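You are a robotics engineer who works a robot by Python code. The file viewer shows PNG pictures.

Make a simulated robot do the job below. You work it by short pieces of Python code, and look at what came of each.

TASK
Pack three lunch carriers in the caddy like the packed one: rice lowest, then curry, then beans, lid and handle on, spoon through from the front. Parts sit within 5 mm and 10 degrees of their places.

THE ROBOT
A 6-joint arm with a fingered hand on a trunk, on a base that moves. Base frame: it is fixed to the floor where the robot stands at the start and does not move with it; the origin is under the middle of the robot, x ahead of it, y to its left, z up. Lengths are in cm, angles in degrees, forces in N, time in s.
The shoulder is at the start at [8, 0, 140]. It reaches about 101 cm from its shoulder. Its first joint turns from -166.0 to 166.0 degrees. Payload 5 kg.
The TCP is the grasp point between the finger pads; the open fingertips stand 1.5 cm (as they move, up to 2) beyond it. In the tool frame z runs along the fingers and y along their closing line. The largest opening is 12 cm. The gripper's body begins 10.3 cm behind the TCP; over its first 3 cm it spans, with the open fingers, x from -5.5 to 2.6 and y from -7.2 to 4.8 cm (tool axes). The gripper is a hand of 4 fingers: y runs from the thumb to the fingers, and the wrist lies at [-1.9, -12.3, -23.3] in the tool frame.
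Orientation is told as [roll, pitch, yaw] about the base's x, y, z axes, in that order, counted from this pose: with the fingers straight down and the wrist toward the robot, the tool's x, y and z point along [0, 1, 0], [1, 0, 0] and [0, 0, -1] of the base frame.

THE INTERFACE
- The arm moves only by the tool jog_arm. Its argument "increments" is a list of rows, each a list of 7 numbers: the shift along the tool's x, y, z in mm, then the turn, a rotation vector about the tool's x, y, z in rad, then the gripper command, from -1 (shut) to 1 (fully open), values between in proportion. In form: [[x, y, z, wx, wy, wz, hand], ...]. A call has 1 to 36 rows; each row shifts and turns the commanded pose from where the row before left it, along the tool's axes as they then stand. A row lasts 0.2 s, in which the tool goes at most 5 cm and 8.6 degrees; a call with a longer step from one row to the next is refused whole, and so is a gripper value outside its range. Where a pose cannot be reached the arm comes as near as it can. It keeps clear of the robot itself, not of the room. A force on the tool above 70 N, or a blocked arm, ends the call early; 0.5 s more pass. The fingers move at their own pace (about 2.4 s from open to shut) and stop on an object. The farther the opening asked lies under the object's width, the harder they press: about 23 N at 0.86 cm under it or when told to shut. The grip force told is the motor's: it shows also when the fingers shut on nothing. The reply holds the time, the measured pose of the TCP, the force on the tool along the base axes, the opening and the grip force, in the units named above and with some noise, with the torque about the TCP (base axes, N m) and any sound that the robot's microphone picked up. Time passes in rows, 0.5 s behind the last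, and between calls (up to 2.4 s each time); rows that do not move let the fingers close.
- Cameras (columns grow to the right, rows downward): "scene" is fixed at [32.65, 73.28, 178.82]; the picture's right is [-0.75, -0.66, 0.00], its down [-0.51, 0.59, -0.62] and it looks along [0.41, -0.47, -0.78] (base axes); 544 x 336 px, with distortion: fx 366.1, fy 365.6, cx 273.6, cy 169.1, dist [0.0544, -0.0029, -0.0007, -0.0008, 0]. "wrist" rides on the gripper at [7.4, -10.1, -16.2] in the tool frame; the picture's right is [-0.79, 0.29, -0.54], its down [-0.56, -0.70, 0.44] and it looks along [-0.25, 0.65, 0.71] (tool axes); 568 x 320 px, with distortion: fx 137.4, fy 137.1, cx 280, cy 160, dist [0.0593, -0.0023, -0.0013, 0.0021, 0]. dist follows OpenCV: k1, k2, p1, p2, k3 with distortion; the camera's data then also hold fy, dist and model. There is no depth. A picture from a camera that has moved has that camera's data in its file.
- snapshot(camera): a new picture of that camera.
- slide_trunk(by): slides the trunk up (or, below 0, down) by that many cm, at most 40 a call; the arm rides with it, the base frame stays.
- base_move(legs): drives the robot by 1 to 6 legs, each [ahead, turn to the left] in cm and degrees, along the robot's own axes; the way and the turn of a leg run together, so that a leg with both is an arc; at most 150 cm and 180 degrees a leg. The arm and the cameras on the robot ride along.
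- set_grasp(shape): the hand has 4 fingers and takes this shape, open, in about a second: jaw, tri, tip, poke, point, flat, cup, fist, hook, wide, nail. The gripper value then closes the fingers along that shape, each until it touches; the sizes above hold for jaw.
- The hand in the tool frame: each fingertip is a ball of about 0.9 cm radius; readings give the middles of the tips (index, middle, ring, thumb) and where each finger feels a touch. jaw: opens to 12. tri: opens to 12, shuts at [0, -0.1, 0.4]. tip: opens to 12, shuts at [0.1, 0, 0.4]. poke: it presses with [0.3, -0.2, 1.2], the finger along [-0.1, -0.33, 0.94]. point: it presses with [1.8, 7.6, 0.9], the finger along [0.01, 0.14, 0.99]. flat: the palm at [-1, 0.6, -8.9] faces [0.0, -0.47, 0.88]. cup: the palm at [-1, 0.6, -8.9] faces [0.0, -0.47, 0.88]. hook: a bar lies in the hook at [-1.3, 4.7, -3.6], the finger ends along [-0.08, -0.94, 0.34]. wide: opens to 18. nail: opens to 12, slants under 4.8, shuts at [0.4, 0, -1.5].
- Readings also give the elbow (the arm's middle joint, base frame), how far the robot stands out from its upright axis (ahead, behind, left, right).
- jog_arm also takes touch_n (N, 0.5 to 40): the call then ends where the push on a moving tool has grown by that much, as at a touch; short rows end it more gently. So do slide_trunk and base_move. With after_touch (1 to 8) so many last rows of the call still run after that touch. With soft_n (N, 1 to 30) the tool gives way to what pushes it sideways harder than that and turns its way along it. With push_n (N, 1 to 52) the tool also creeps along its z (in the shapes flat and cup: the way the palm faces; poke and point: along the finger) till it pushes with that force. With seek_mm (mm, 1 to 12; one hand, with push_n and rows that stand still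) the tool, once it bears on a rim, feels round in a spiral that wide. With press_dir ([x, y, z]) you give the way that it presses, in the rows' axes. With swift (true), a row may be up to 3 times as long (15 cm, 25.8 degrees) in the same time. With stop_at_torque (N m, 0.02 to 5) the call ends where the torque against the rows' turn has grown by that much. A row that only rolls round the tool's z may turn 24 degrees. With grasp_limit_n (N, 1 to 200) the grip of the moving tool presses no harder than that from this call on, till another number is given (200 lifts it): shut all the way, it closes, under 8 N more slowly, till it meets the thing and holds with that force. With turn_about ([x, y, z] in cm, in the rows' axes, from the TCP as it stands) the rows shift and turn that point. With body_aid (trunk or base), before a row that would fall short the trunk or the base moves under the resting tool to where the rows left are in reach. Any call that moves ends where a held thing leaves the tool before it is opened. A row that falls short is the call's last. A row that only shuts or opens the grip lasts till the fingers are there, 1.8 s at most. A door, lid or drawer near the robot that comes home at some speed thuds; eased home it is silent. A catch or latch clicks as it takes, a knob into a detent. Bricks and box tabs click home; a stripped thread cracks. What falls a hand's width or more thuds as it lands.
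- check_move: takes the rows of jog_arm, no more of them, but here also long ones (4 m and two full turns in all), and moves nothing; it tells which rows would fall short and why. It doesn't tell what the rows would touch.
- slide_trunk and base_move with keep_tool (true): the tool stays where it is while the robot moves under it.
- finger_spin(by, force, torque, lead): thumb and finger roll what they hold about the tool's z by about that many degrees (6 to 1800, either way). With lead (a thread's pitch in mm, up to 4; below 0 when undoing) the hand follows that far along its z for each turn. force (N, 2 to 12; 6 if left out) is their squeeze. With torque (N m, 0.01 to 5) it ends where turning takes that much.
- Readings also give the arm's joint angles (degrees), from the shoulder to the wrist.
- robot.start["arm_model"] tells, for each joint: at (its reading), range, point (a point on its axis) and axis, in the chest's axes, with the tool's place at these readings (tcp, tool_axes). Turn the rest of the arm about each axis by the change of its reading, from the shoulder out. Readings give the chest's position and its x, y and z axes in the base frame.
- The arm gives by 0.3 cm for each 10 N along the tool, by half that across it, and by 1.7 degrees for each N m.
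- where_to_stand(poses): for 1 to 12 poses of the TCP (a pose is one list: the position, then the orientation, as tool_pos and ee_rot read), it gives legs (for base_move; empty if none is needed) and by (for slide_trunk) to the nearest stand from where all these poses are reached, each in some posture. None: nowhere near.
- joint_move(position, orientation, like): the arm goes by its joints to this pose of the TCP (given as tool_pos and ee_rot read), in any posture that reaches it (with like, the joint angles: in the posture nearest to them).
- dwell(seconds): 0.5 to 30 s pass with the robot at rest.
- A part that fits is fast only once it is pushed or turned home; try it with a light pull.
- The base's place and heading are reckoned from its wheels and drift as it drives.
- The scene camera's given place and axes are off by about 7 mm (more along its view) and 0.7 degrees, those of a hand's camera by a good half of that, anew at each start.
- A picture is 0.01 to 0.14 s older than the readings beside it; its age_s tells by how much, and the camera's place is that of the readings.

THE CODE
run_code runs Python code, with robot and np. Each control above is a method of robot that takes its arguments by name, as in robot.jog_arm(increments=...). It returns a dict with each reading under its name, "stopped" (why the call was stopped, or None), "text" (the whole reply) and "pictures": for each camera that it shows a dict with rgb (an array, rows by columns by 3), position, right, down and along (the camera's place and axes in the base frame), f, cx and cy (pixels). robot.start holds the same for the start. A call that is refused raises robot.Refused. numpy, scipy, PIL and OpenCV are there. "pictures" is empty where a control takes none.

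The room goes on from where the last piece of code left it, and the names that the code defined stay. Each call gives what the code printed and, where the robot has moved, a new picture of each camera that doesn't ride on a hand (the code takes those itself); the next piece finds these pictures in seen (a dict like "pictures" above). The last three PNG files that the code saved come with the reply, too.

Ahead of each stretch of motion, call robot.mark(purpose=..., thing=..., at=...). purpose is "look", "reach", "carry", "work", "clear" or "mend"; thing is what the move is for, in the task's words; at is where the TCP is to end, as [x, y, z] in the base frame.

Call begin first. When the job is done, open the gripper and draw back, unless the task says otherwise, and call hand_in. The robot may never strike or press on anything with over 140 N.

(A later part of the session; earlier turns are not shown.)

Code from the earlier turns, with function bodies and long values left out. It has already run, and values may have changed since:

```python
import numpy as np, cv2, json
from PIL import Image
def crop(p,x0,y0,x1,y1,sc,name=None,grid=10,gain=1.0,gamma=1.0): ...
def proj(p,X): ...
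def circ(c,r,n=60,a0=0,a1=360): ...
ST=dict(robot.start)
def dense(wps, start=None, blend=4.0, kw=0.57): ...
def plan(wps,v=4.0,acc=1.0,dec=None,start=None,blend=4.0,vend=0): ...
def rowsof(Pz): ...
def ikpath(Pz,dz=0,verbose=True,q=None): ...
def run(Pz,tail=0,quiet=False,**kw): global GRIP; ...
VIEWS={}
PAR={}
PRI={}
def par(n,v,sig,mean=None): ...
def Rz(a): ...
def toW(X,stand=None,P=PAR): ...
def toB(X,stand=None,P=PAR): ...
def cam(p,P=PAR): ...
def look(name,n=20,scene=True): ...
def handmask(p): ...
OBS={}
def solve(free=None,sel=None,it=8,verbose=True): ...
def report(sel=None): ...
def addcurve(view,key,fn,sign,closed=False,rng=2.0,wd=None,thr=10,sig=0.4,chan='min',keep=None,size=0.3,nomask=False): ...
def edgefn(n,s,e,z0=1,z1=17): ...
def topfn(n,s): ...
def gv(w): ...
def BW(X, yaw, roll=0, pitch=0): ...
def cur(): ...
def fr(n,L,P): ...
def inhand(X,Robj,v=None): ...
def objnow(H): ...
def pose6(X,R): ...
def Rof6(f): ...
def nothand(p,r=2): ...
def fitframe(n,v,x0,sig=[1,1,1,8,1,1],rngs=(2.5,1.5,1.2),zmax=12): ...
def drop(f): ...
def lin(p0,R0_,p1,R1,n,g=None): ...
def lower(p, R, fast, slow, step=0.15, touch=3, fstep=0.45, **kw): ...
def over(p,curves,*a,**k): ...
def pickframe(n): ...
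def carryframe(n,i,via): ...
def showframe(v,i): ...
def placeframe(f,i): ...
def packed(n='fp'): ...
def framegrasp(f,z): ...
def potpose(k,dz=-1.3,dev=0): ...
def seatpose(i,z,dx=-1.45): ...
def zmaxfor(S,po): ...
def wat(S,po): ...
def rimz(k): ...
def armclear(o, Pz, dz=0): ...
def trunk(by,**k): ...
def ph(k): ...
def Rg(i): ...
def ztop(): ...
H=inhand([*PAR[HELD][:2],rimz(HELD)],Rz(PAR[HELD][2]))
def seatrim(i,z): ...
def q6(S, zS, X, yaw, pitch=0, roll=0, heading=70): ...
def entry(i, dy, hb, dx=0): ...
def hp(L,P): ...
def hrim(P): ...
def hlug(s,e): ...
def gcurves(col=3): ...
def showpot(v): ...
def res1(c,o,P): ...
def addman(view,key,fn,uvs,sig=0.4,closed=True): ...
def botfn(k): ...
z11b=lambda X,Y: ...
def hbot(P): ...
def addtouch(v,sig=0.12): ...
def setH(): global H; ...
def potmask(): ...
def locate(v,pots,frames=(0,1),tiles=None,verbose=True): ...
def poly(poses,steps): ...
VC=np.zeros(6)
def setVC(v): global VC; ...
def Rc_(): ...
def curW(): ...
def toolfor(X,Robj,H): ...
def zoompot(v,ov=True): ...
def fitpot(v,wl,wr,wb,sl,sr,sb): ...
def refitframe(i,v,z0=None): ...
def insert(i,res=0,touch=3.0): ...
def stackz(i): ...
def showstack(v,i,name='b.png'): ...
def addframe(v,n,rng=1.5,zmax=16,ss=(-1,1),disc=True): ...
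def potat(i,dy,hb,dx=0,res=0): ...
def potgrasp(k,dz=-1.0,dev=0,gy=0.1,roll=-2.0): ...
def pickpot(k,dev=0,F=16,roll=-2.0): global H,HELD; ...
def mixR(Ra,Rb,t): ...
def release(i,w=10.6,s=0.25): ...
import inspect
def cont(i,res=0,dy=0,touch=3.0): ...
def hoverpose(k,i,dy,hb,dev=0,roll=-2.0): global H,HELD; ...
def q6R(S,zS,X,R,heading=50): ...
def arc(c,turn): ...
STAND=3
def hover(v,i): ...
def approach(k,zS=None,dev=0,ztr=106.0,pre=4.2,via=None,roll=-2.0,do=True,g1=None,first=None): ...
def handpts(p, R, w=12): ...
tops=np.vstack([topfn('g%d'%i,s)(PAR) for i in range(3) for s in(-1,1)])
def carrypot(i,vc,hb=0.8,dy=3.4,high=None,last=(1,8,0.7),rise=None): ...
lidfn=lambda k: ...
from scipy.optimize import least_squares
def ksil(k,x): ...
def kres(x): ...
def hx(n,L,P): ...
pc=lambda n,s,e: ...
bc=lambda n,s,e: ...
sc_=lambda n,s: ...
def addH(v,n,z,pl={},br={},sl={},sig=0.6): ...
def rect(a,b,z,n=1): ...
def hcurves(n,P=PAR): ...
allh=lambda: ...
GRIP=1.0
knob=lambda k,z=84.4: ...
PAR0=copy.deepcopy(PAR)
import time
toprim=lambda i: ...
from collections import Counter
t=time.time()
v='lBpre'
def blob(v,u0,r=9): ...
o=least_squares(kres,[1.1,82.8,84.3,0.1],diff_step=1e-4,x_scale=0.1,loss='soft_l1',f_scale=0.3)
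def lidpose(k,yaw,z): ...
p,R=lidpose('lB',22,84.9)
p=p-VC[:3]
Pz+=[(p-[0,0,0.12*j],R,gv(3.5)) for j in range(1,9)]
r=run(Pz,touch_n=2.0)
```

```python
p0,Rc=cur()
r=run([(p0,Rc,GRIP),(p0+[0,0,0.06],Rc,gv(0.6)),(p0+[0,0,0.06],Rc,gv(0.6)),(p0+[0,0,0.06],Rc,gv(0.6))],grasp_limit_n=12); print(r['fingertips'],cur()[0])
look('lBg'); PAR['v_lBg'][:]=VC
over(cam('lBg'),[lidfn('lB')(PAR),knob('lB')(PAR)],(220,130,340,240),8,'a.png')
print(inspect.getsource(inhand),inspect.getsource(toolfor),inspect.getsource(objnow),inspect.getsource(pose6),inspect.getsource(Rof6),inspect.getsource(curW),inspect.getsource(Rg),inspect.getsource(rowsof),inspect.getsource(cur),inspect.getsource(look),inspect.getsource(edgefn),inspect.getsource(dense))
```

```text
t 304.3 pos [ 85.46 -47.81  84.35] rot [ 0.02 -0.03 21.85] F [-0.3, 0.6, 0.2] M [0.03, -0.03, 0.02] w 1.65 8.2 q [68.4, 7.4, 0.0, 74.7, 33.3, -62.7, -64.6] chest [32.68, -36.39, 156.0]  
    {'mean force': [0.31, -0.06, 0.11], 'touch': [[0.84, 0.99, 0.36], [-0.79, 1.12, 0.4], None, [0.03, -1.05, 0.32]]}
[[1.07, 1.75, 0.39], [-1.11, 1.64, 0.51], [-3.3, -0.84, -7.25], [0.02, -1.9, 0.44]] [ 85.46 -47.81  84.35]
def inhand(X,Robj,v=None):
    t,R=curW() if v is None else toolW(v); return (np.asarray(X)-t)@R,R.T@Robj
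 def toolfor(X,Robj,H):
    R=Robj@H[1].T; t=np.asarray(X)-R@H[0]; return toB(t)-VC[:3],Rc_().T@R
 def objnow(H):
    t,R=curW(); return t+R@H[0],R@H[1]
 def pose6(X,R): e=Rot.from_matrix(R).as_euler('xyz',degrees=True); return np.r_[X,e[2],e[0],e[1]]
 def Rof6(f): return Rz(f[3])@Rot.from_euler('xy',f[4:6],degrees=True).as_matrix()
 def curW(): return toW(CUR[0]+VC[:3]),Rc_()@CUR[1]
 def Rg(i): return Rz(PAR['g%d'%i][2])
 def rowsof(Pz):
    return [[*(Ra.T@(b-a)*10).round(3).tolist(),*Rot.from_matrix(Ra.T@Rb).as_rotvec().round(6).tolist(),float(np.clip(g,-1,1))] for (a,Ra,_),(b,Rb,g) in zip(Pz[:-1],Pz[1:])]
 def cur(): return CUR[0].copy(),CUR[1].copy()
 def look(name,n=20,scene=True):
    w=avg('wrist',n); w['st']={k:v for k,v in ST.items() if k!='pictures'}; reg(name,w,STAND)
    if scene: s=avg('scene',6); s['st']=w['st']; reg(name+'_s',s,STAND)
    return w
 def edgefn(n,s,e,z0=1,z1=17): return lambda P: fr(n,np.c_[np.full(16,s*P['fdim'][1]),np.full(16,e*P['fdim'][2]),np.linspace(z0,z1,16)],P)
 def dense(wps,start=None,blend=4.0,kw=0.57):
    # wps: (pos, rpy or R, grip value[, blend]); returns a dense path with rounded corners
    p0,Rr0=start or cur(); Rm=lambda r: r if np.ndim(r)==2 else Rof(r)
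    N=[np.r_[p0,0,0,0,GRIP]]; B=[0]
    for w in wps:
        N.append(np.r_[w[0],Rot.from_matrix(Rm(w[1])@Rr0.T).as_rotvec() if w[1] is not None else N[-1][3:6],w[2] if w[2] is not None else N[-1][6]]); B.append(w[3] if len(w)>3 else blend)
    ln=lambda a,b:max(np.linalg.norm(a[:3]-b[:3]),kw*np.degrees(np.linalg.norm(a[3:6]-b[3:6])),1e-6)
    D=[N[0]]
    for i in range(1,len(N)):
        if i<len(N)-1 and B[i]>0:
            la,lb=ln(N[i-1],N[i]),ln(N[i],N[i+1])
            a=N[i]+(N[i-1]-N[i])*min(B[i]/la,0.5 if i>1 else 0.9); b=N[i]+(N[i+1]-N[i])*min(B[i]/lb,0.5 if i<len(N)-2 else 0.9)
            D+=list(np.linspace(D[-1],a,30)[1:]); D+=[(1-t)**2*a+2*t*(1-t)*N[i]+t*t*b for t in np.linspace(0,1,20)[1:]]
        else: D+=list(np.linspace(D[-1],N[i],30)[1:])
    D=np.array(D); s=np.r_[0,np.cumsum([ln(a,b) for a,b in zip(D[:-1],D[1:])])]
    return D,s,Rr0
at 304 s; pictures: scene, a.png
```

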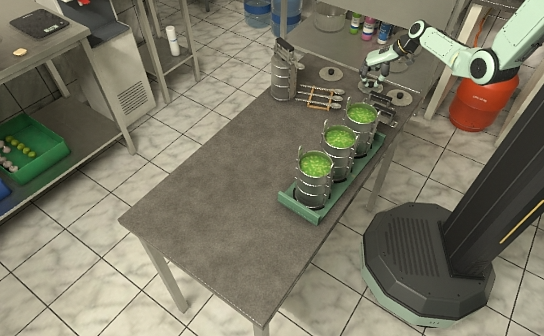

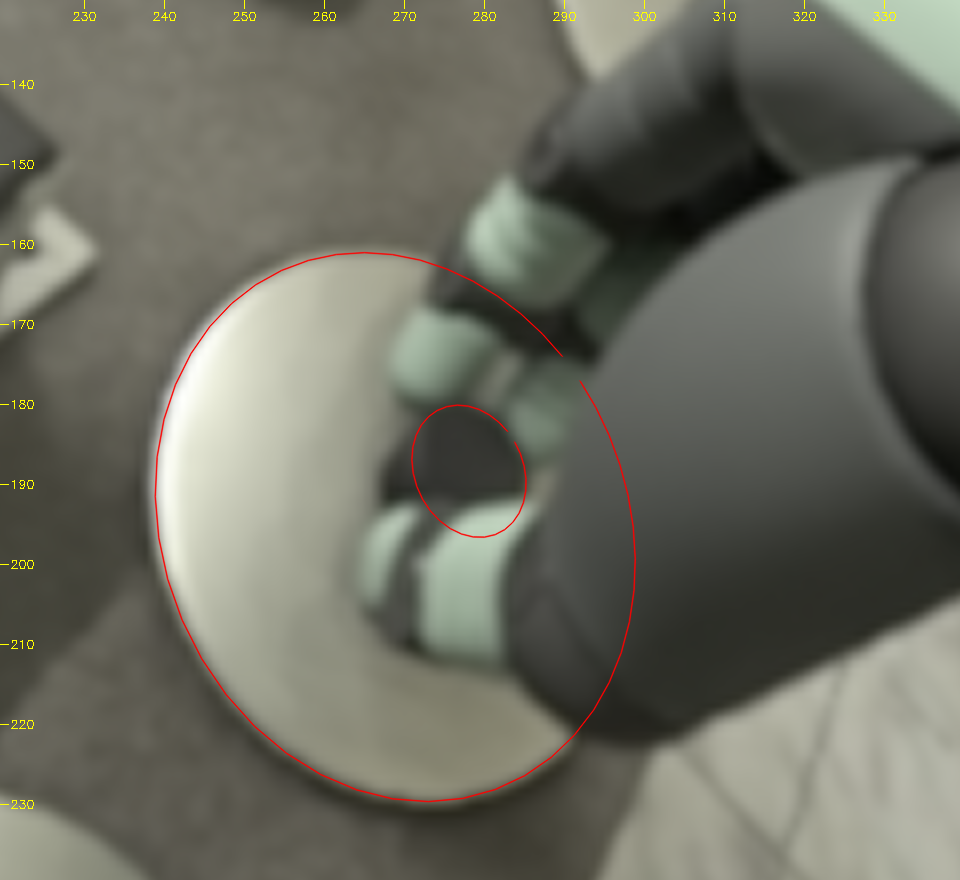

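```python
ZE=lambda: PAR['zs'][0]+PAR['zr'][0]+0.2      # height of a seated lid's edge
def lidat(i,dy,z,yaw):
    Ro=Rz(yaw-LYAW); return toolfor(np.r_[PAR['g%d'%i][:2],z]+Rg(i)@[0,dy,0],Ro,H)
hlid=lambda P: circ([0,0,0],P['ld'][1],48)@Rof6(P['hp']).T+P['hp'][:3]
def lidmask():
    m=np.zeros((320,568),np.uint8)
    cv2.fillPoly(m,[np.array([(262,205),(265,170),(276,152),(312,118),(335,110),(390,125),(440,130),(520,155),(568,145),(568,320),(450,320),(420,280),(350,205),(300,226),(270,216)],np.int32)],1); return m
def carrylid(i,yaw,via):
    p0,Rc=cur(); p2,R2=lidat(i,-3.4,ztop()+1.4,yaw)
    robot.mark(purpose='carry',thing='lid',at=lidat(i,0,ZE(),yaw)[0].round(1).tolist())
    Pz=plan([(p0+[0,0,7],Rc,None,4),(np.r_[via,p2[2]+1.0],mixR(Rc,R2,0.6),None,7),(p2+[0.6,-5,0.7],R2,None,4),(p2,R2,None)],v=4.5,acc=0.6,dec=0.6); o=ikpath(Pz); assert o[:,7].max()<0.3; print(armclear(o,Pz))
    for p,R,g in Pz:
        c=toW(p)+R@H[0]
        if np.linalg.norm(c[:2]-tops[:,:2],axis=1).min()<8: assert c[2]-0.6>ztop()+0.6,c
    r=run(Pz,tail=1); print(r['fingertips'])
def hoverlid(v,i):
    look(v); VIEWS[v]['mask']=lidmask(); PAR['v_'+v][:]=VC
    drop(lambda k:k[1].startswith('hp')); par('hp',pose6(*objnow(H)),[.2,.2,.1,1,2,2]); print('hp0',PAR['hp'])
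    for rng in(2,1.2):
        addcurve(v,'hplid',hlid,0,True,rng=rng,chan='r',thr=10,sig=0.5); solve(['hp'],verbose=False)
    m=lidmask(); cv2.fillPoly(m,[proj(cam(v),hlid(PAR)).round().astype(np.int32)],1); VIEWS[v]['mask']=cv2.dilate(m,np.ones((5,5),np.uint8))
    Hn=inhand(PAR['hp'][:3],Rof6(PAR['hp']),v); drop(lambda k:k[1].startswith('hp'))
    for rng in(2,1.2):
        for j in range(3):
            if j not in LIDON: addcurve(v,'g%dtop'%j,toprim(j),1,True,rng=rng,size=.2,sig=0.6)
            else: addcurve(v,'g%dlid'%j,seatlid(j),0,True,rng=rng,chan='r',thr=10,sig=0.8)
        solve(['v_'+v],verbose=rng==1.2)
    setVC(v); PAR['hp'][:]=pose6(*objnow(Hn)); print('hp',PAR['hp'],'H',H[0],Hn[0]); report(lambda k:k[0]==v); showlid(v,i); return Hn
seatlid=lambda j:(lambda P: circ([*P['g%d'%j][:2],ZE()],P['ld'][1],48))
def showlid(v,i):
    cv=[(hlid(PAR),1)]+[toprim(j)(PAR) for j in range(3)]+[(edgefn('g%d'%j,s,e,15.3,18)(PAR),2) for j in range(3) for s in(-1,1) for e in(-1,1)]+[(topfn('g%d'%j,s)(PAR),3) for j in range(3) for s in(-1,1)]
    bx=(200,130,310,250); Image.fromarray(np.hstack([crop(cam(v),*bx,8,gamma=.8),over(cam(v),cv,bx,8)])).save('a.png')
    u=np.round(proj(cam(v+'_s'),np.r_[PAR['g%d'%i][:2],101])[0]).astype(int); bx=(u[0]-28,u[1]-28,u[0]+28,u[1]+28)
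    Image.fromarray(np.hstack([crop(cam(v+'_s'),*bx,14,gamma=.8),over(cam(v+'_s'),cv,bx,14)])).save('b.png')
tops=np.vstack([topfn('g%d'%i,s)(PAR) for i in range(3) for s in(-1,1)])
LIDON=[]; LYAW=22; H=inhand([*PAR['lB'],PAR['ld'][0]],np.eye(3)); print(H[0])
carrylid(0,22,[80,-26]); Hn=hoverlid('lBh',0)
```

```text
[-0.08  0.16  1.73]
rows 23 ikerr 0.00 qmin [-24.  -8.   0.  75. -22. -89. -65.] qmax [ 68.   7.   0. 131.  33. -63.  32.] dq 9.0 elbow zmin [ 39. -31. 115.]
(np.float64(24.8), array([ 43., -23., 116.]))
t 309.3 pos [ 70.37   9.36 105.82] rot [-0.06 -0.01 21.82] F [-0.5, -0.5, -0.7] M [0.01, -0.02, 0.01] w 1.59 8.7 q [-23.2, 6.8, 0.0, 112.4, -21.6, -88.5, 32.2] chest [32.67, -36.35, 156.0]  
    {'touch': [[0.7, 1.03, 0.38], [-0.74, 1.17, 0.4], None, [0.06, -1.2, 0.32]]}
[[1.09, 1.56, 0.39], [-1.11, 1.64, 0.51], [-3.24, -0.48, -7.82], [0.01, -1.89, 0.29]]
hp0 [ 69.88  10.5  104.12  -0.03  -0.08  -0.01]
v_lBh [-0.07 -0.02  0.03 -0.07  0.02 -0.09] +- [0.03 0.03 0.04 0.09 0.1  0.09]
hp [ 69.73  10.48 104.14  -0.17   0.53   2.1 ] H [-0.08  0.16  1.73] [-0.08  0.15  1.71]
('lBh', 'g0top') 18 med 0.10 rms 0.26 
('lBh', 'g1top') 15 med 0.41 rms 0.47 
('lBh', 'g2top') 8 med 0.60 rms 0.72
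at 309 s; pictures: scene, a.png, b.png
```

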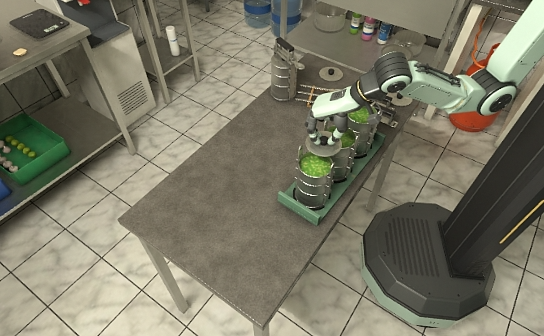

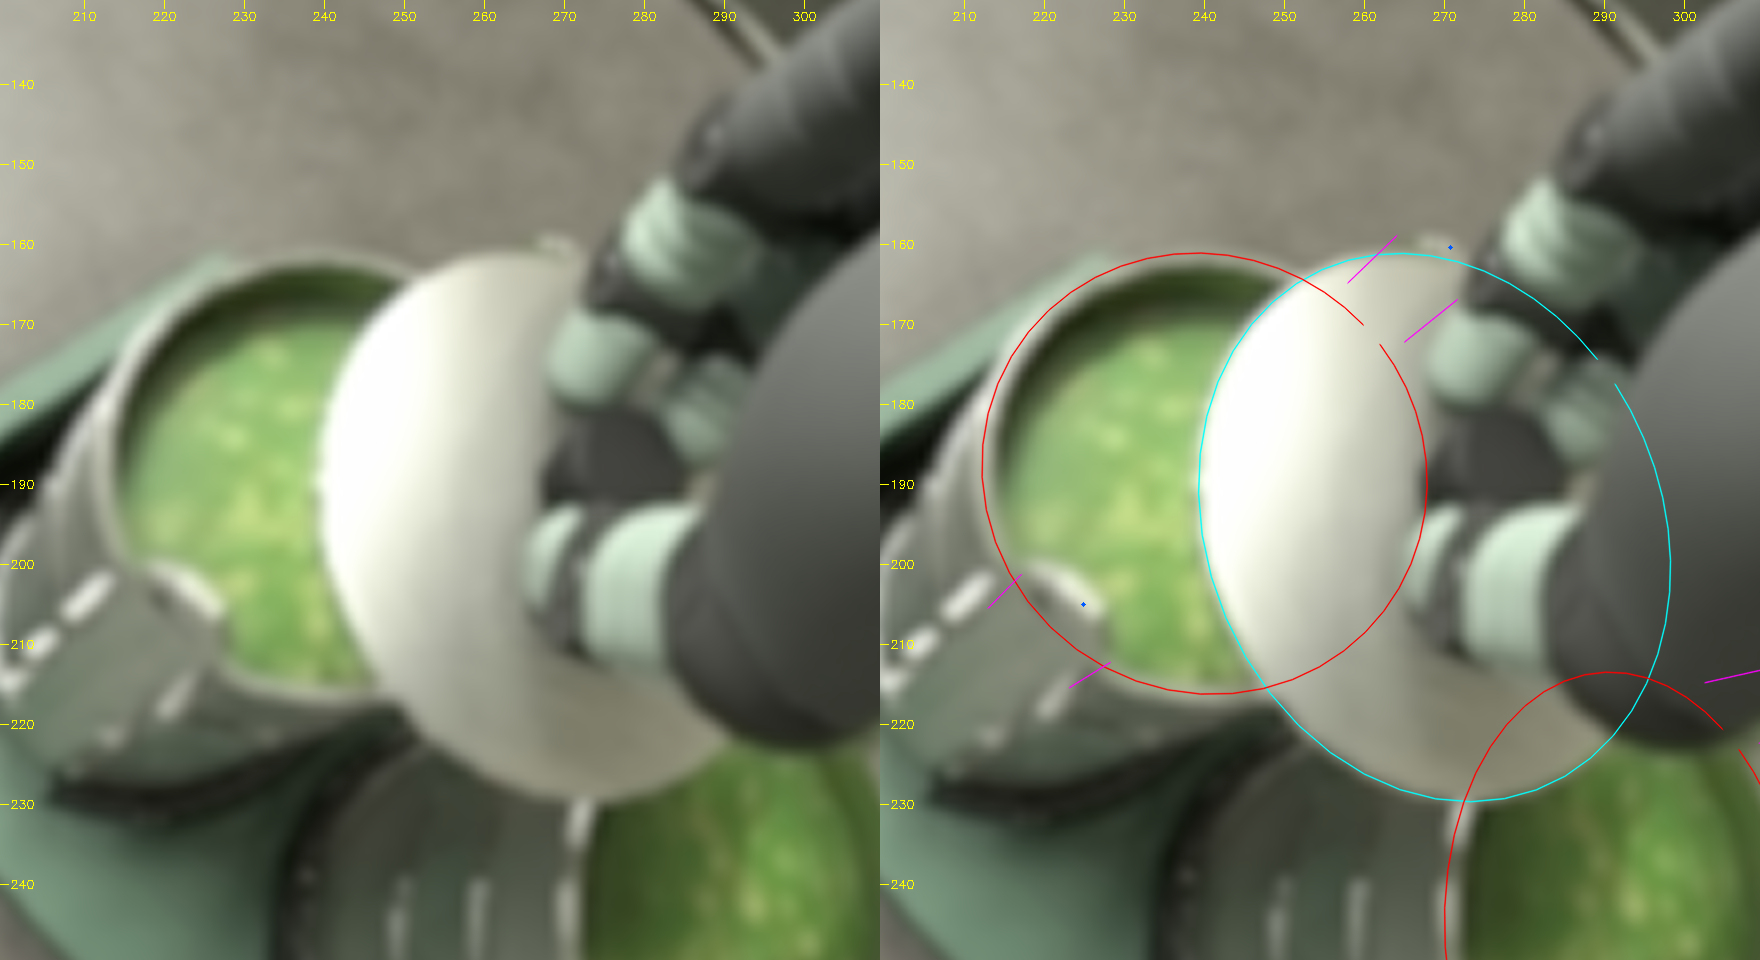

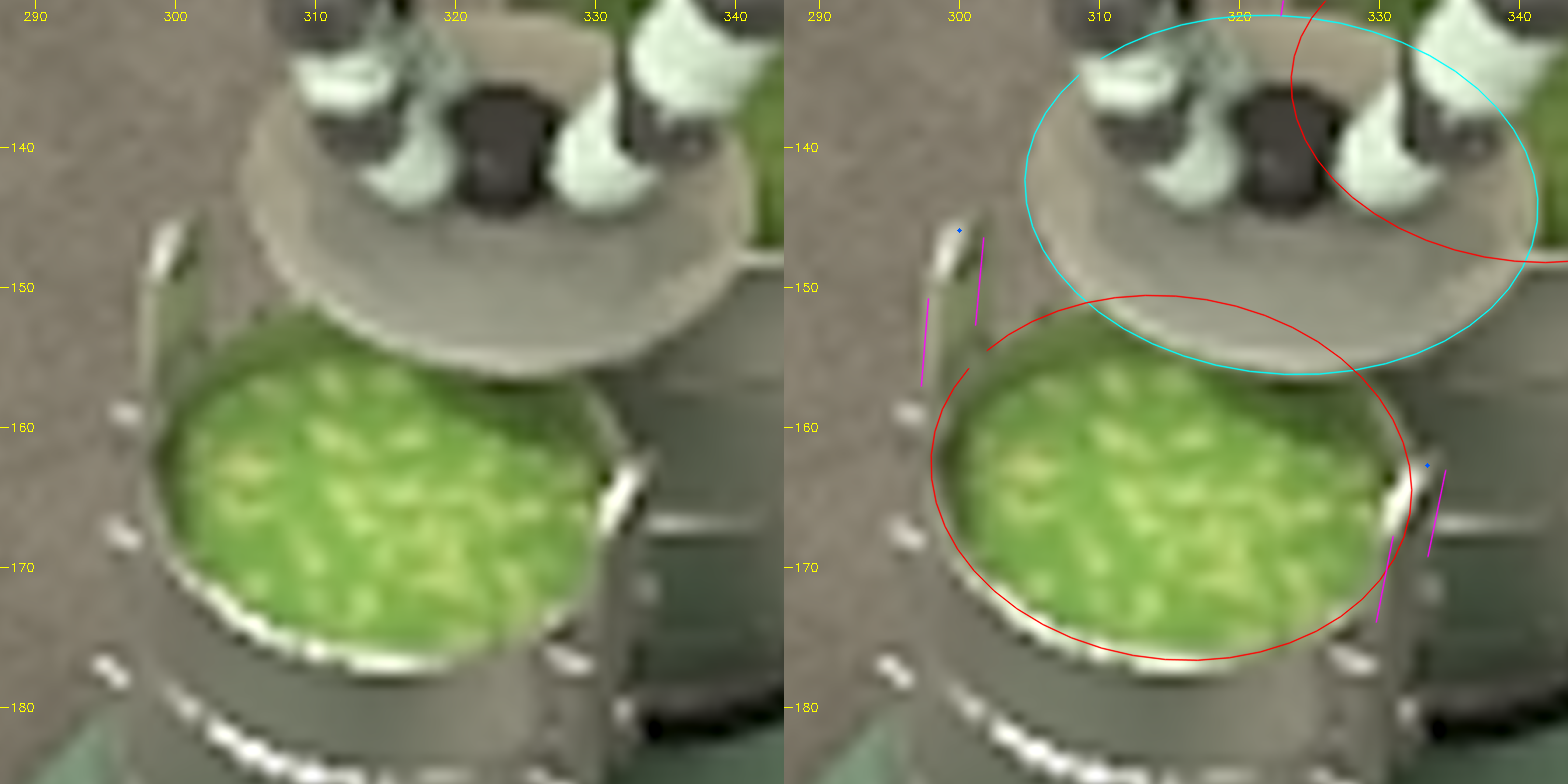

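```python
H=(Hn[0],H[1])
def insertlid(i,yaw,touch=3.5,name=None):
    zt=ztop()
    Pz=plan([(*lidat(i,-2.7,zt-0.9,yaw),None,1.0),(*lidat(i,0,zt-2.1,yaw),None,0.7),(*lidat(i,0,ZE()+0.75,yaw),None)],v=0.5,acc=0.3,vend=0.25)
    a,Ra,_=Pz[-1]; p,R=lidat(i,0,ZE()-0.6,yaw); Pz+=lin(a,Ra,p,R,9)[1:]
    o=ikpath(Pz); assert o[:,7].max()<0.3
    r=run(Pz,touch_n=touch); print('edge at',objnow(H)[0],'want',PAR['g%d'%i][:2],ZE(),r['fingertips'])
    look(name); PAR['v_'+name][:]=VC; PAR['hp'][:]=pose6(*objnow(H)); showlid(name,i)
insertlid(0,22,name='lBdn')
```

```text
rows 23 ikerr 0.00 qmin [-26.   6.   0. 101. -23. -88.  32.] qmax [-23.   9.   0. 112. -22. -79.  39.] dq 1.0 elbow zmin [ 43. -24. 116.]
t 314.4 pos [ 69.86  12.92 100.51] rot [ 0.03 -0.09 21.84] F [-0.8, 0.8, -1.3] M [-0.02, -0.03, -0.01] w 1.61 10.3 q [-26.1, 8.3, 0.0, 101.1, -23.4, -80.3, 38.4] chest [32.64, -36.37, 155.99] STOP stopped in row 23: the force on the tool changed by as much as was asked; the commanded pose now lies on the row's line, as far along as the tool got
    {'touch': [[0.79, 1.01, 0.27], [-0.74, 1.14, 0.45], None, [0.0, -1.17, 0.24]], 'stopped in row 23': "the force on the tool changed by as much as was asked; the commanded pose now lies on the row's line, as far along as the tool got"}
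edge at [69.22 14.03 98.83] want [69.24 13.91] 98.99545208975957 [[1.12, 1.54, 0.42], [-1.15, 1.57, 0.46], [-3.24, -0.48, -7.82], [0.01, -1.89, 0.29]]
at 314 s; pictures: scene, a.png, b.png
```

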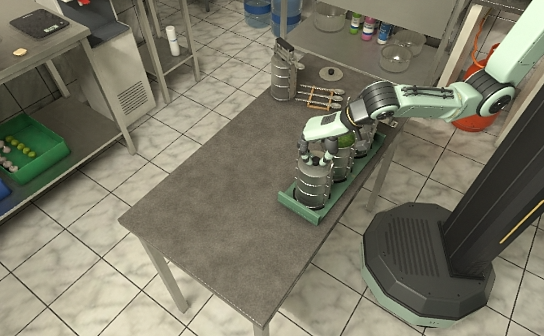

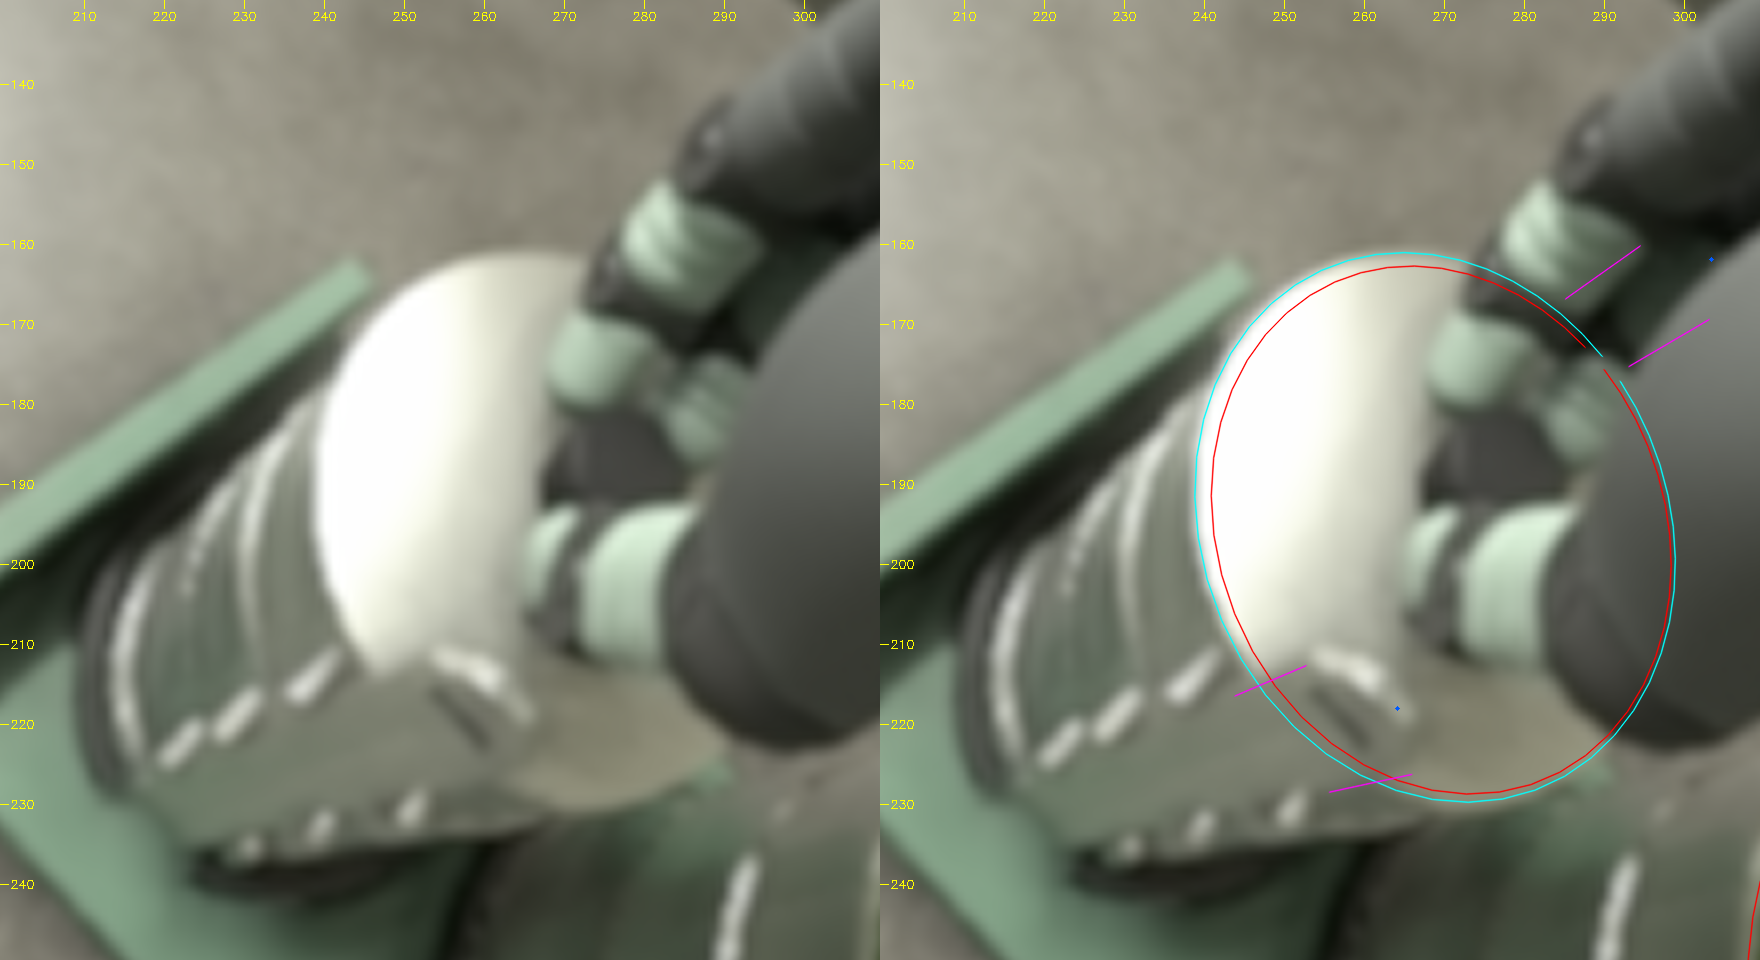

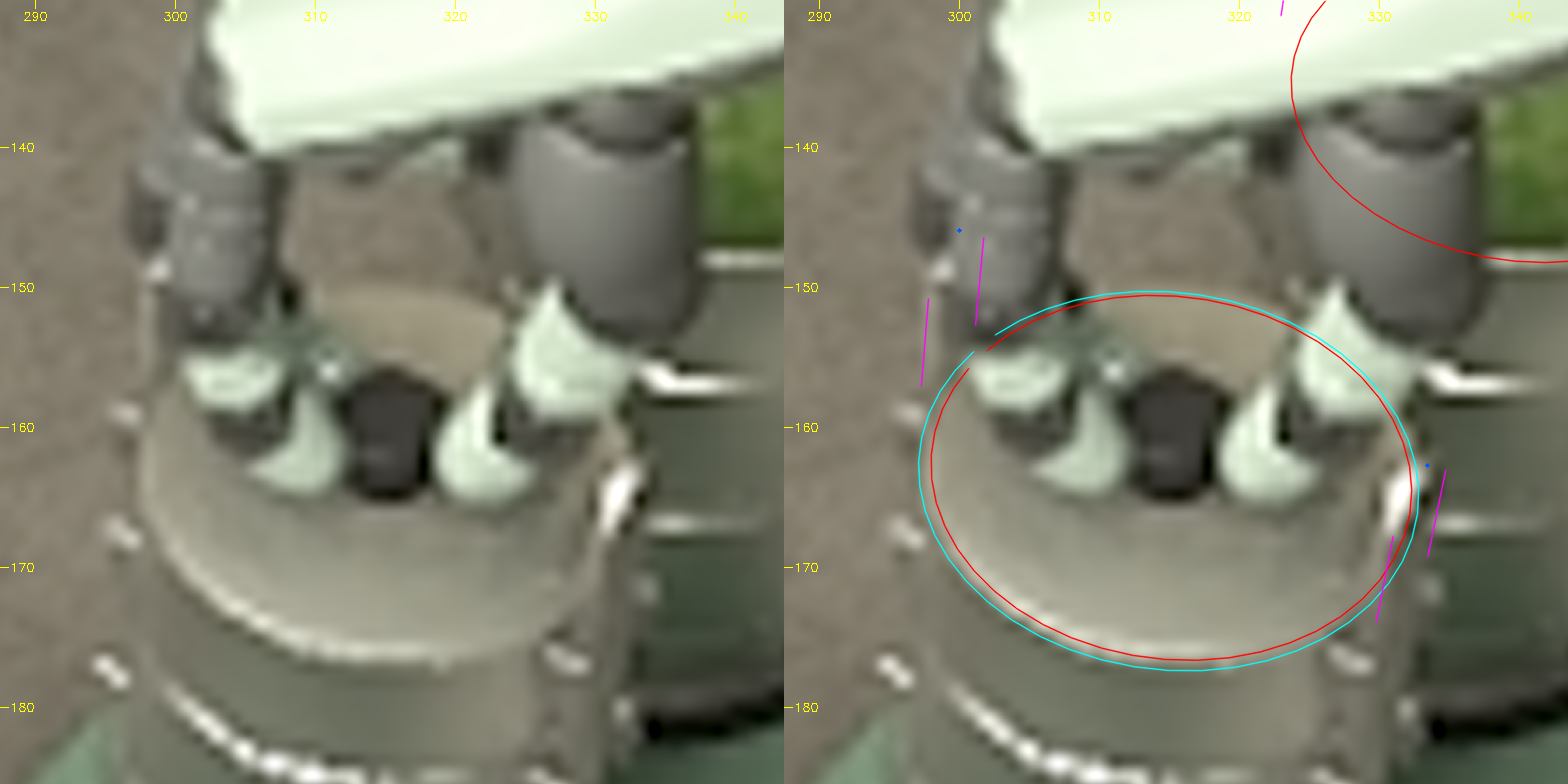

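```python
def tolid(k,yaw,via,zpre=87.3,g=2.5,ztr=106):
    p0,Rc=cur(); robot.mark(purpose='clear',thing='lid',at=[round(p0[0],1),round(p0[1],1),ztr])
    run([(p0,Rc,GRIP),(p0,Rc,gv(g))],tail=1); print(ST['fingertips'])
    setVC('lBpre'); p,R=lidpose(k,yaw,zpre); p=p-VC[:3]; p0,Rc=cur()
    robot.mark(purpose='reach',thing='lid',at=lidpose(k,yaw,84.3)[0].round(1).tolist())
    Pz=plan([(np.r_[p0[:2],ztr+0.5],Rc,None,2),(np.r_[via,ztr-0.5],mixR(Rc,R,0.6),gv(3.6),8),(p+[0,0,5],R,None,4),(p,R,None)],v=4.5,acc=0.7,dec=0.7)
    o=ikpath(Pz); print(armclear(o,Pz)); assert o[:,7].max()<0.2
    dm=[]
    for q,Rq,gg in Pz[4:]:
        X=handpts(q,Rq,3.6); d=np.linalg.norm(X[:,None,:2]-tops[None,:,:2],axis=2); dm.append(np.hypot(d,np.maximum(0,X[:,2:]-102.7)).min())
    print('hand to straps',np.round(dm,1))
    run(Pz,tail=1); v=k+'pre'; look(v); VIEWS[v]['mask']=handmask(None)|lidmask(); PAR['v_'+v][:]=VC
    for rng in(2,1.2):
        for kk in LIDS: addcurve(v,kk,lidfn(kk),0,True,rng=rng,chan='r',thr=12,sig=0.5)
        solve(['v_'+v],verbose=rng==1.2)
    setVC(v); report(lambda q:q[0]==v)
    over(cam(v),[lidfn(k)(PAR),knob(k)(PAR)],(220,130,340,240),8,'a.png'); crop(cam(v),0,0,568,320,3,'b.png')
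LIDON=[0]; LIDS=['lA','lC']
tolid('lA',22,[85,-18])
showlid('lBdn',0) if False else None
over(cam('lApre_s'),gcurves()+[seatlid(0)(PAR)],(285,85,395,215),8,'c.png')
```

```text
t 316.0 pos [ 69.77  12.89 100.64] rot [ 0.03 -0.14 21.89] F [-2.4, -0.5, 1.4] M [0.0, -0.09, 0.02] w 2.41 0.1 q [-26.1, 8.2, 0.0, 101.2, -23.4, -80.3, 38.3] chest [32.61, -36.37, 155.93]  
    {'mean force': [-2.1, 0.06, 0.39], 'touch': [None, [-1.58, 5.44, -2.0], None, [0.44, -2.75, 1.61]]}
[[1.06, 2.0, 0.39], [-1.16, 2.08, 0.42], [-3.24, -0.48, -7.82], [-0.02, -2.3, 0.4]]
rows 24 ikerr 0.01 qmin [-26.  -1.   0.  43. -23. -88. -57.] qmax [ 56.  32.   0. 121.  31. -50.  38.] dq 9.0 elbow zmin [ 42. -30. 115.]
(np.float64(21.9), array([ 43., -22., 116.]))
hand to straps [ 3.5  3.4  4.7  3.   2.8  5.8  4.   3.4  6.7 10.8 14.9 15.6 16.9 19.1 22.  24.8 27.  28.  28.2 28.2 28.2]
t 321.1 pos [102.96 -44.15  86.92] rot [ 0.2  -0.19 21.78] F [0.5, -0.4, -0.2] M [-0.02, -0.01, -0.02] w 3.51 0.1 q [55.7, 32.0, 0.0, 41.8, 32.1, -49.0, -57.4] chest [32.57, -36.52, 155.88]  
v_lApre [ 0.05  0.1   0.04  0.04 -0.02  0.  ] +- [0.02 0.02 0.05 0.1  0.1  0.1 ]
('lApre', 'lA') 22 med 0.15 rms 0.19
at 321 s; pictures: scene, a.png, b.png, c.png
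```

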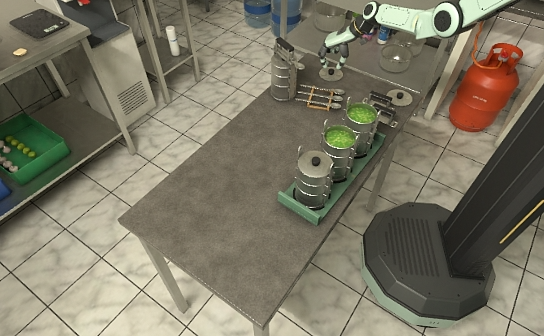

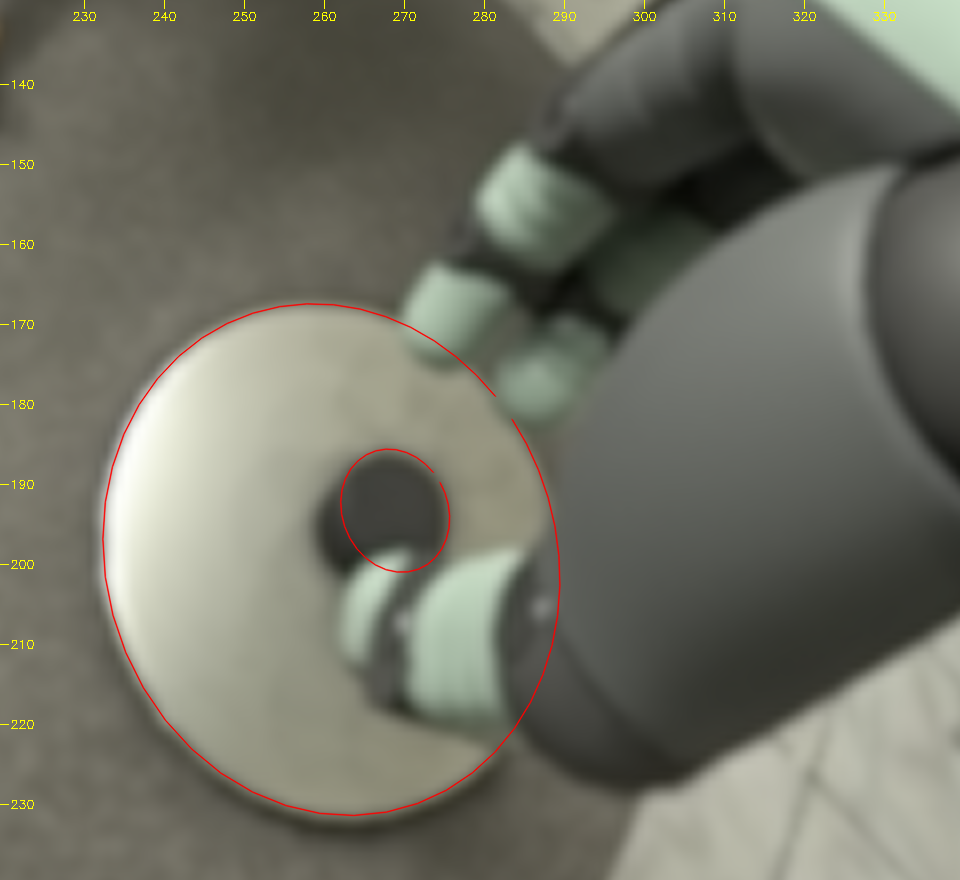

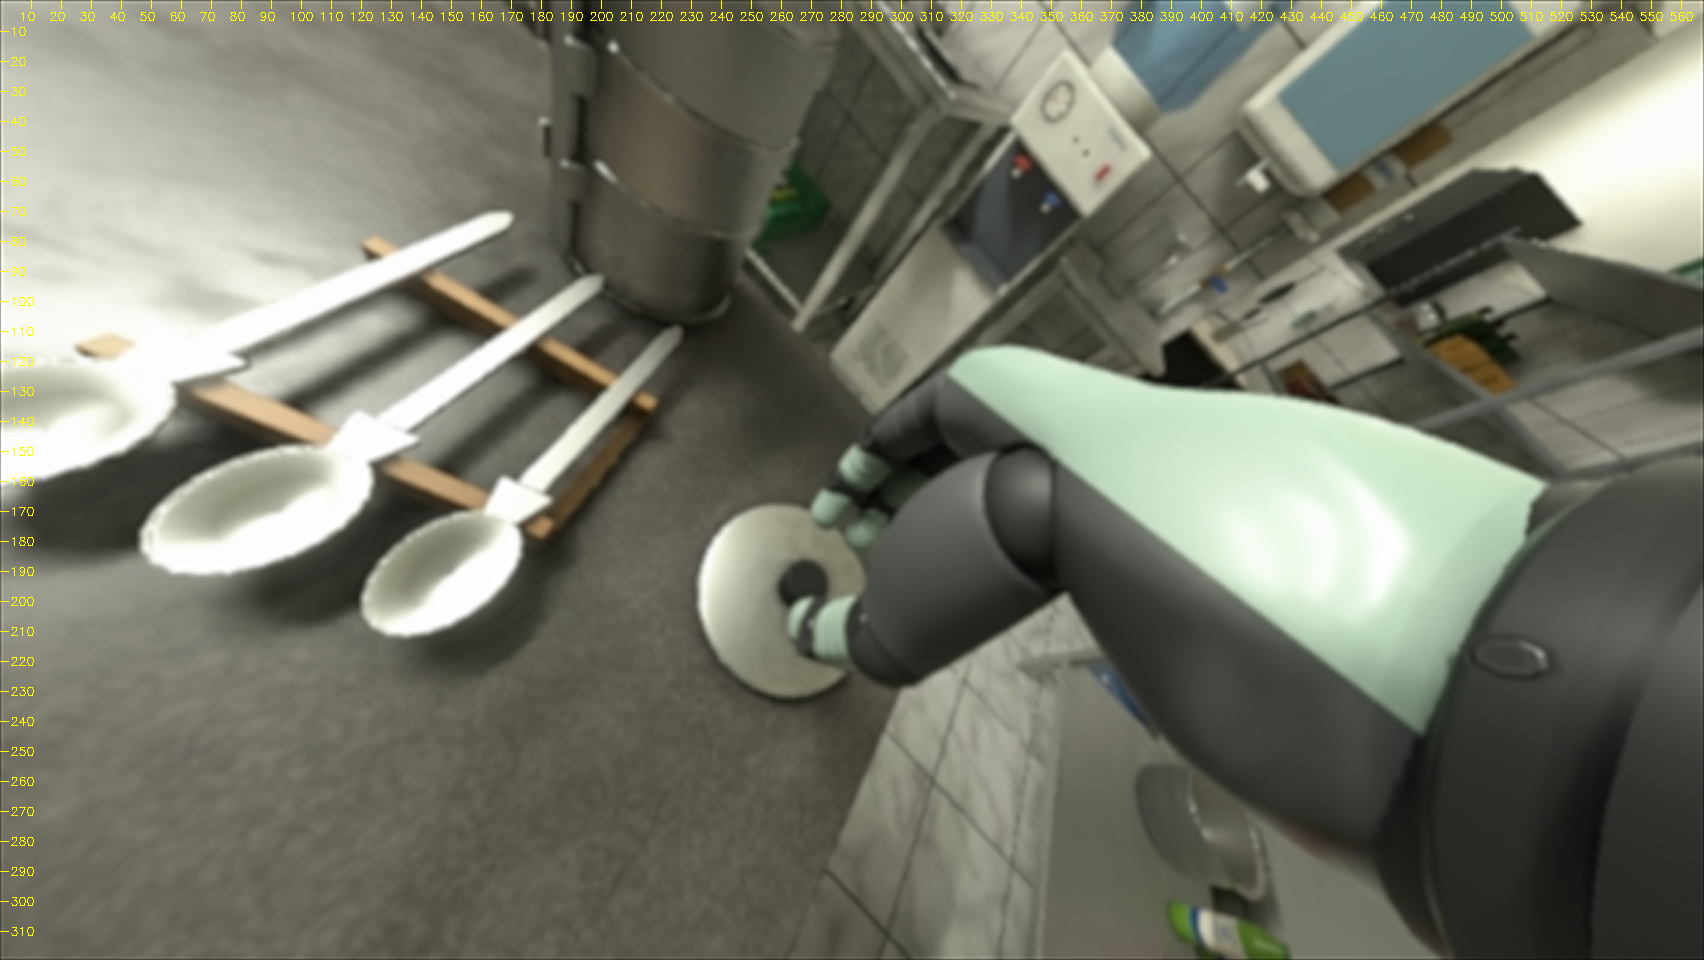

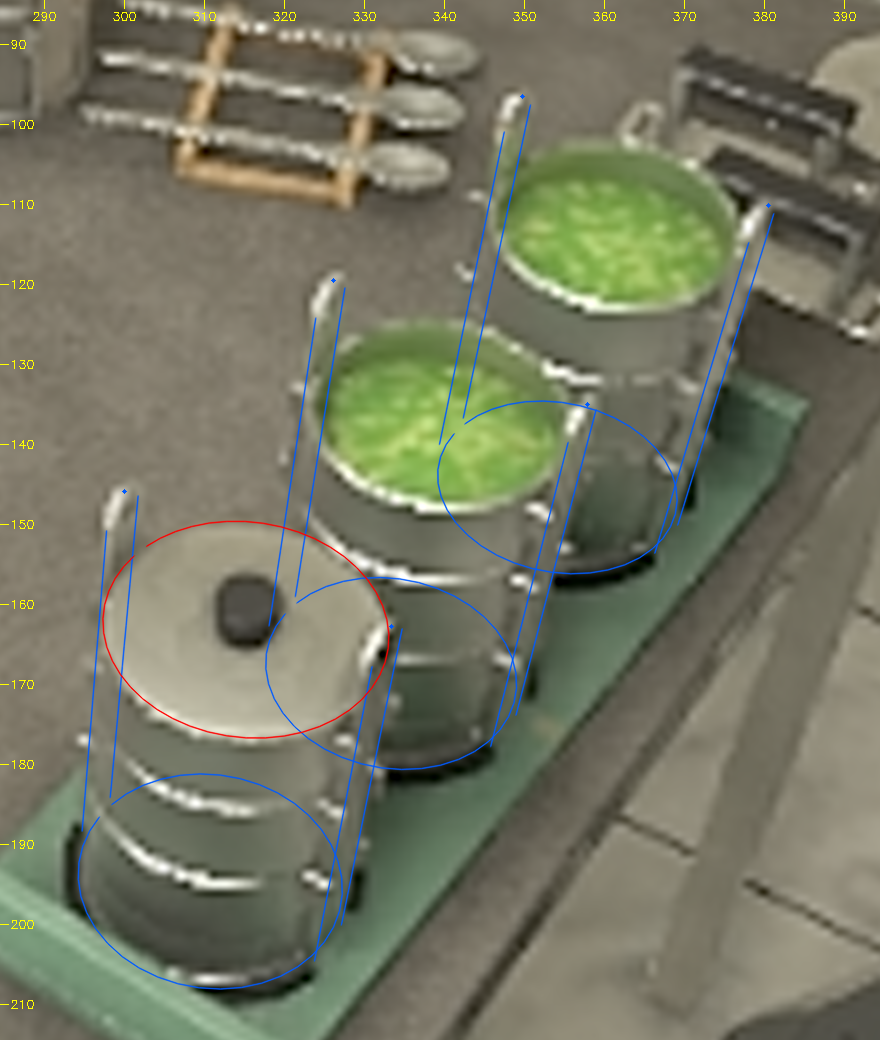

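```python
def picklid(k,yaw):
    global H,LYAW
    p,R=lidpose(k,yaw,84.85); p=p-VC[:3]
    Pz=plan([(p,R,gv(3.5))],v=0.55,acc=0.5,vend=0.2); Pz+=[(p-[0,0,0.13*j],R,gv(3.5)) for j in range(1,9)]
    pe=Pz[-1][0]+[0,0,0.06]; Pz+=[(pe,R,gv(0.5))]*3; ikpath(Pz)
    r=run(Pz,touch_n=2.0,after_touch=3,grasp_limit_n=12); print(r['fingertips'],cur()[0])
    assert sum(t is not None for t in r['touch'])>=3
    LYAW=yaw; H=inhand([*PAR[k],PAR['ld'][0]],np.eye(3)); print('H',H[0]); LIDS.remove(k); look(k+'g'); PAR['v_'+k+'g'][:]=VC
    over(cam(k+'g'),[lidfn(k)(PAR),knob(k)(PAR)],(220,130,340,240),8,'c.png')
picklid('lA',22)
```

```text
rows 16 ikerr 0.01 qmin [ 56.  32.   0.  25.  32. -49. -67.] qmax [ 56.  38.   0.  42.  38. -40. -57.] dq 2.0 elbow zmin [ 63. -40. 123.]
t 325.4 pos [103.1  -44.06  84.3 ] rot [ 0.06  0.13 22.21] F [-0.6, 0.0, -0.4] M [0.0, 0.03, 0.05] w 1.47 12.0 q [55.6, 37.0, 0.0, 27.4, 37.0, -41.5, -64.8] chest [32.57, -36.51, 155.88]  
    {'mean force': [-0.06, -0.02, 0.57], 'touch': [[0.69, 1.11, 0.41], [-0.74, 1.18, 0.39], None, [0.06, -1.08, 0.41]], 'a touch in row 12; it went on from row 14': ''}
[[1.27, 1.53, 0.48], [-1.04, 1.85, 0.45], [-3.27, -0.84, -7.23], [0.06, -1.78, 0.37]] [103.1  -44.06  84.3 ]
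H [-0.04 -0.04  1.68]
at 325 s; pictures: scene, c.png
```

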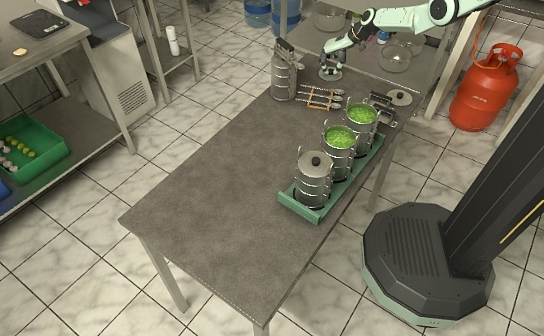

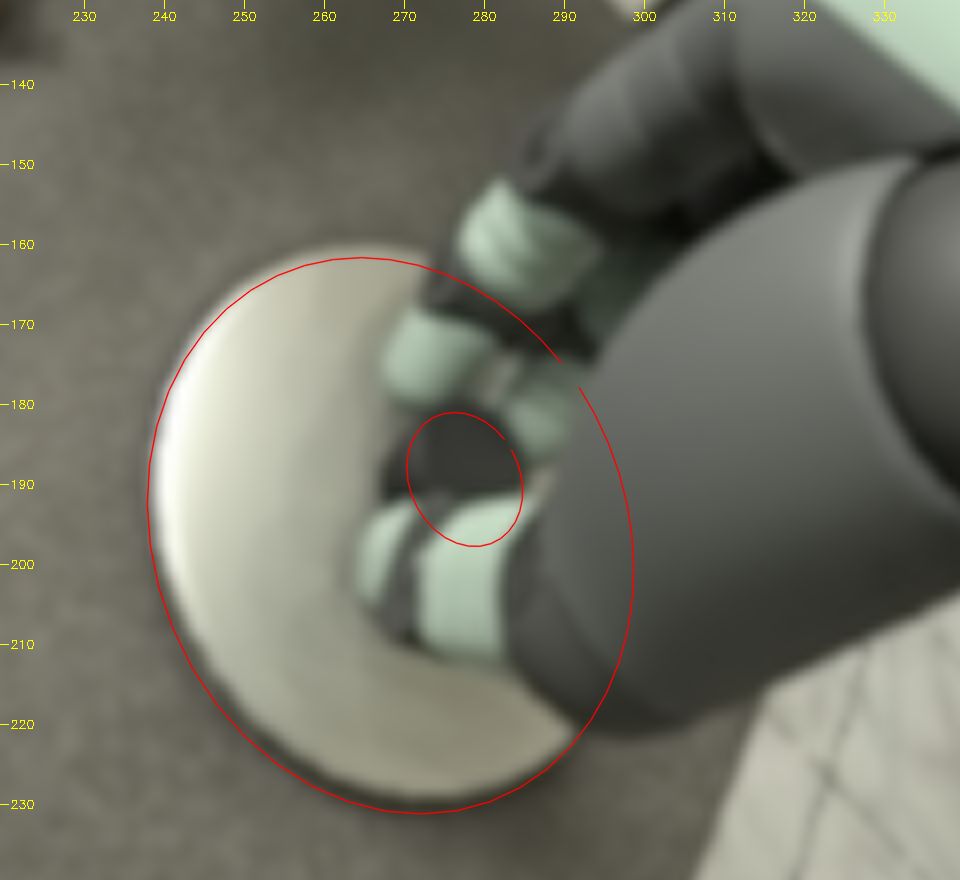

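```python
H=(np.array([-0.08,0.2,1.68]),H[1]); setVC('lBh')
carrylid(1,62,[83,-22]); Hn=hoverlid('lAh',1)
```

```text
rows 21 ikerr 0.00 qmin [  7.  -5.   0.  27.  19. -94. -65.] qmax [ 55.  37.   0. 127.  37. -41. -28.] dq 10.0 elbow zmin [ 39. -32. 115.]
(np.float64(24.0), array([ 39., -30., 115.]))
t 330.2 pos [ 70.82  -4.17 105.65] rot [ 0.01 -0.02 62.31] F [0.0, -0.6, -1.1] M [0.03, -0.01, -0.01] w 1.58 12.2 q [6.8, -4.5, 0.0, 125.1, 19.0, -88.4, -27.9] chest [32.57, -36.49, 155.88]  
    {'touch': [[0.71, 1.05, 0.25], [-0.88, 1.21, 0.39], None, [-0.11, -1.18, 0.42]]}
[[1.12, 1.5, 0.4], [-1.25, 1.68, 0.49], [-3.27, -0.52, -7.7], [-0.12, -1.81, 0.46]]
hp0 [ 70.18  -2.9  104.01  40.01  -0.08  -0.08]
v_lAh [-0.01 -0.07  0.02 -0.03 -0.   -0.11] +- [0.03 0.03 0.03 0.08 0.1  0.08]
hp [ 70.3   -2.87 104.07  39.99   1.06   0.29] H [-0.08  0.2   1.68] [-0.1   0.3   1.61]
('lAh', 'g0lid') 36 med 0.67 rms 0.73 
('lAh', 'g1top') 16 med 0.28 rms 0.31 
('lAh', 'g2top') 21 med 0.30 rms 0.43
at 330 s; pictures: scene, a.png, b.png
```

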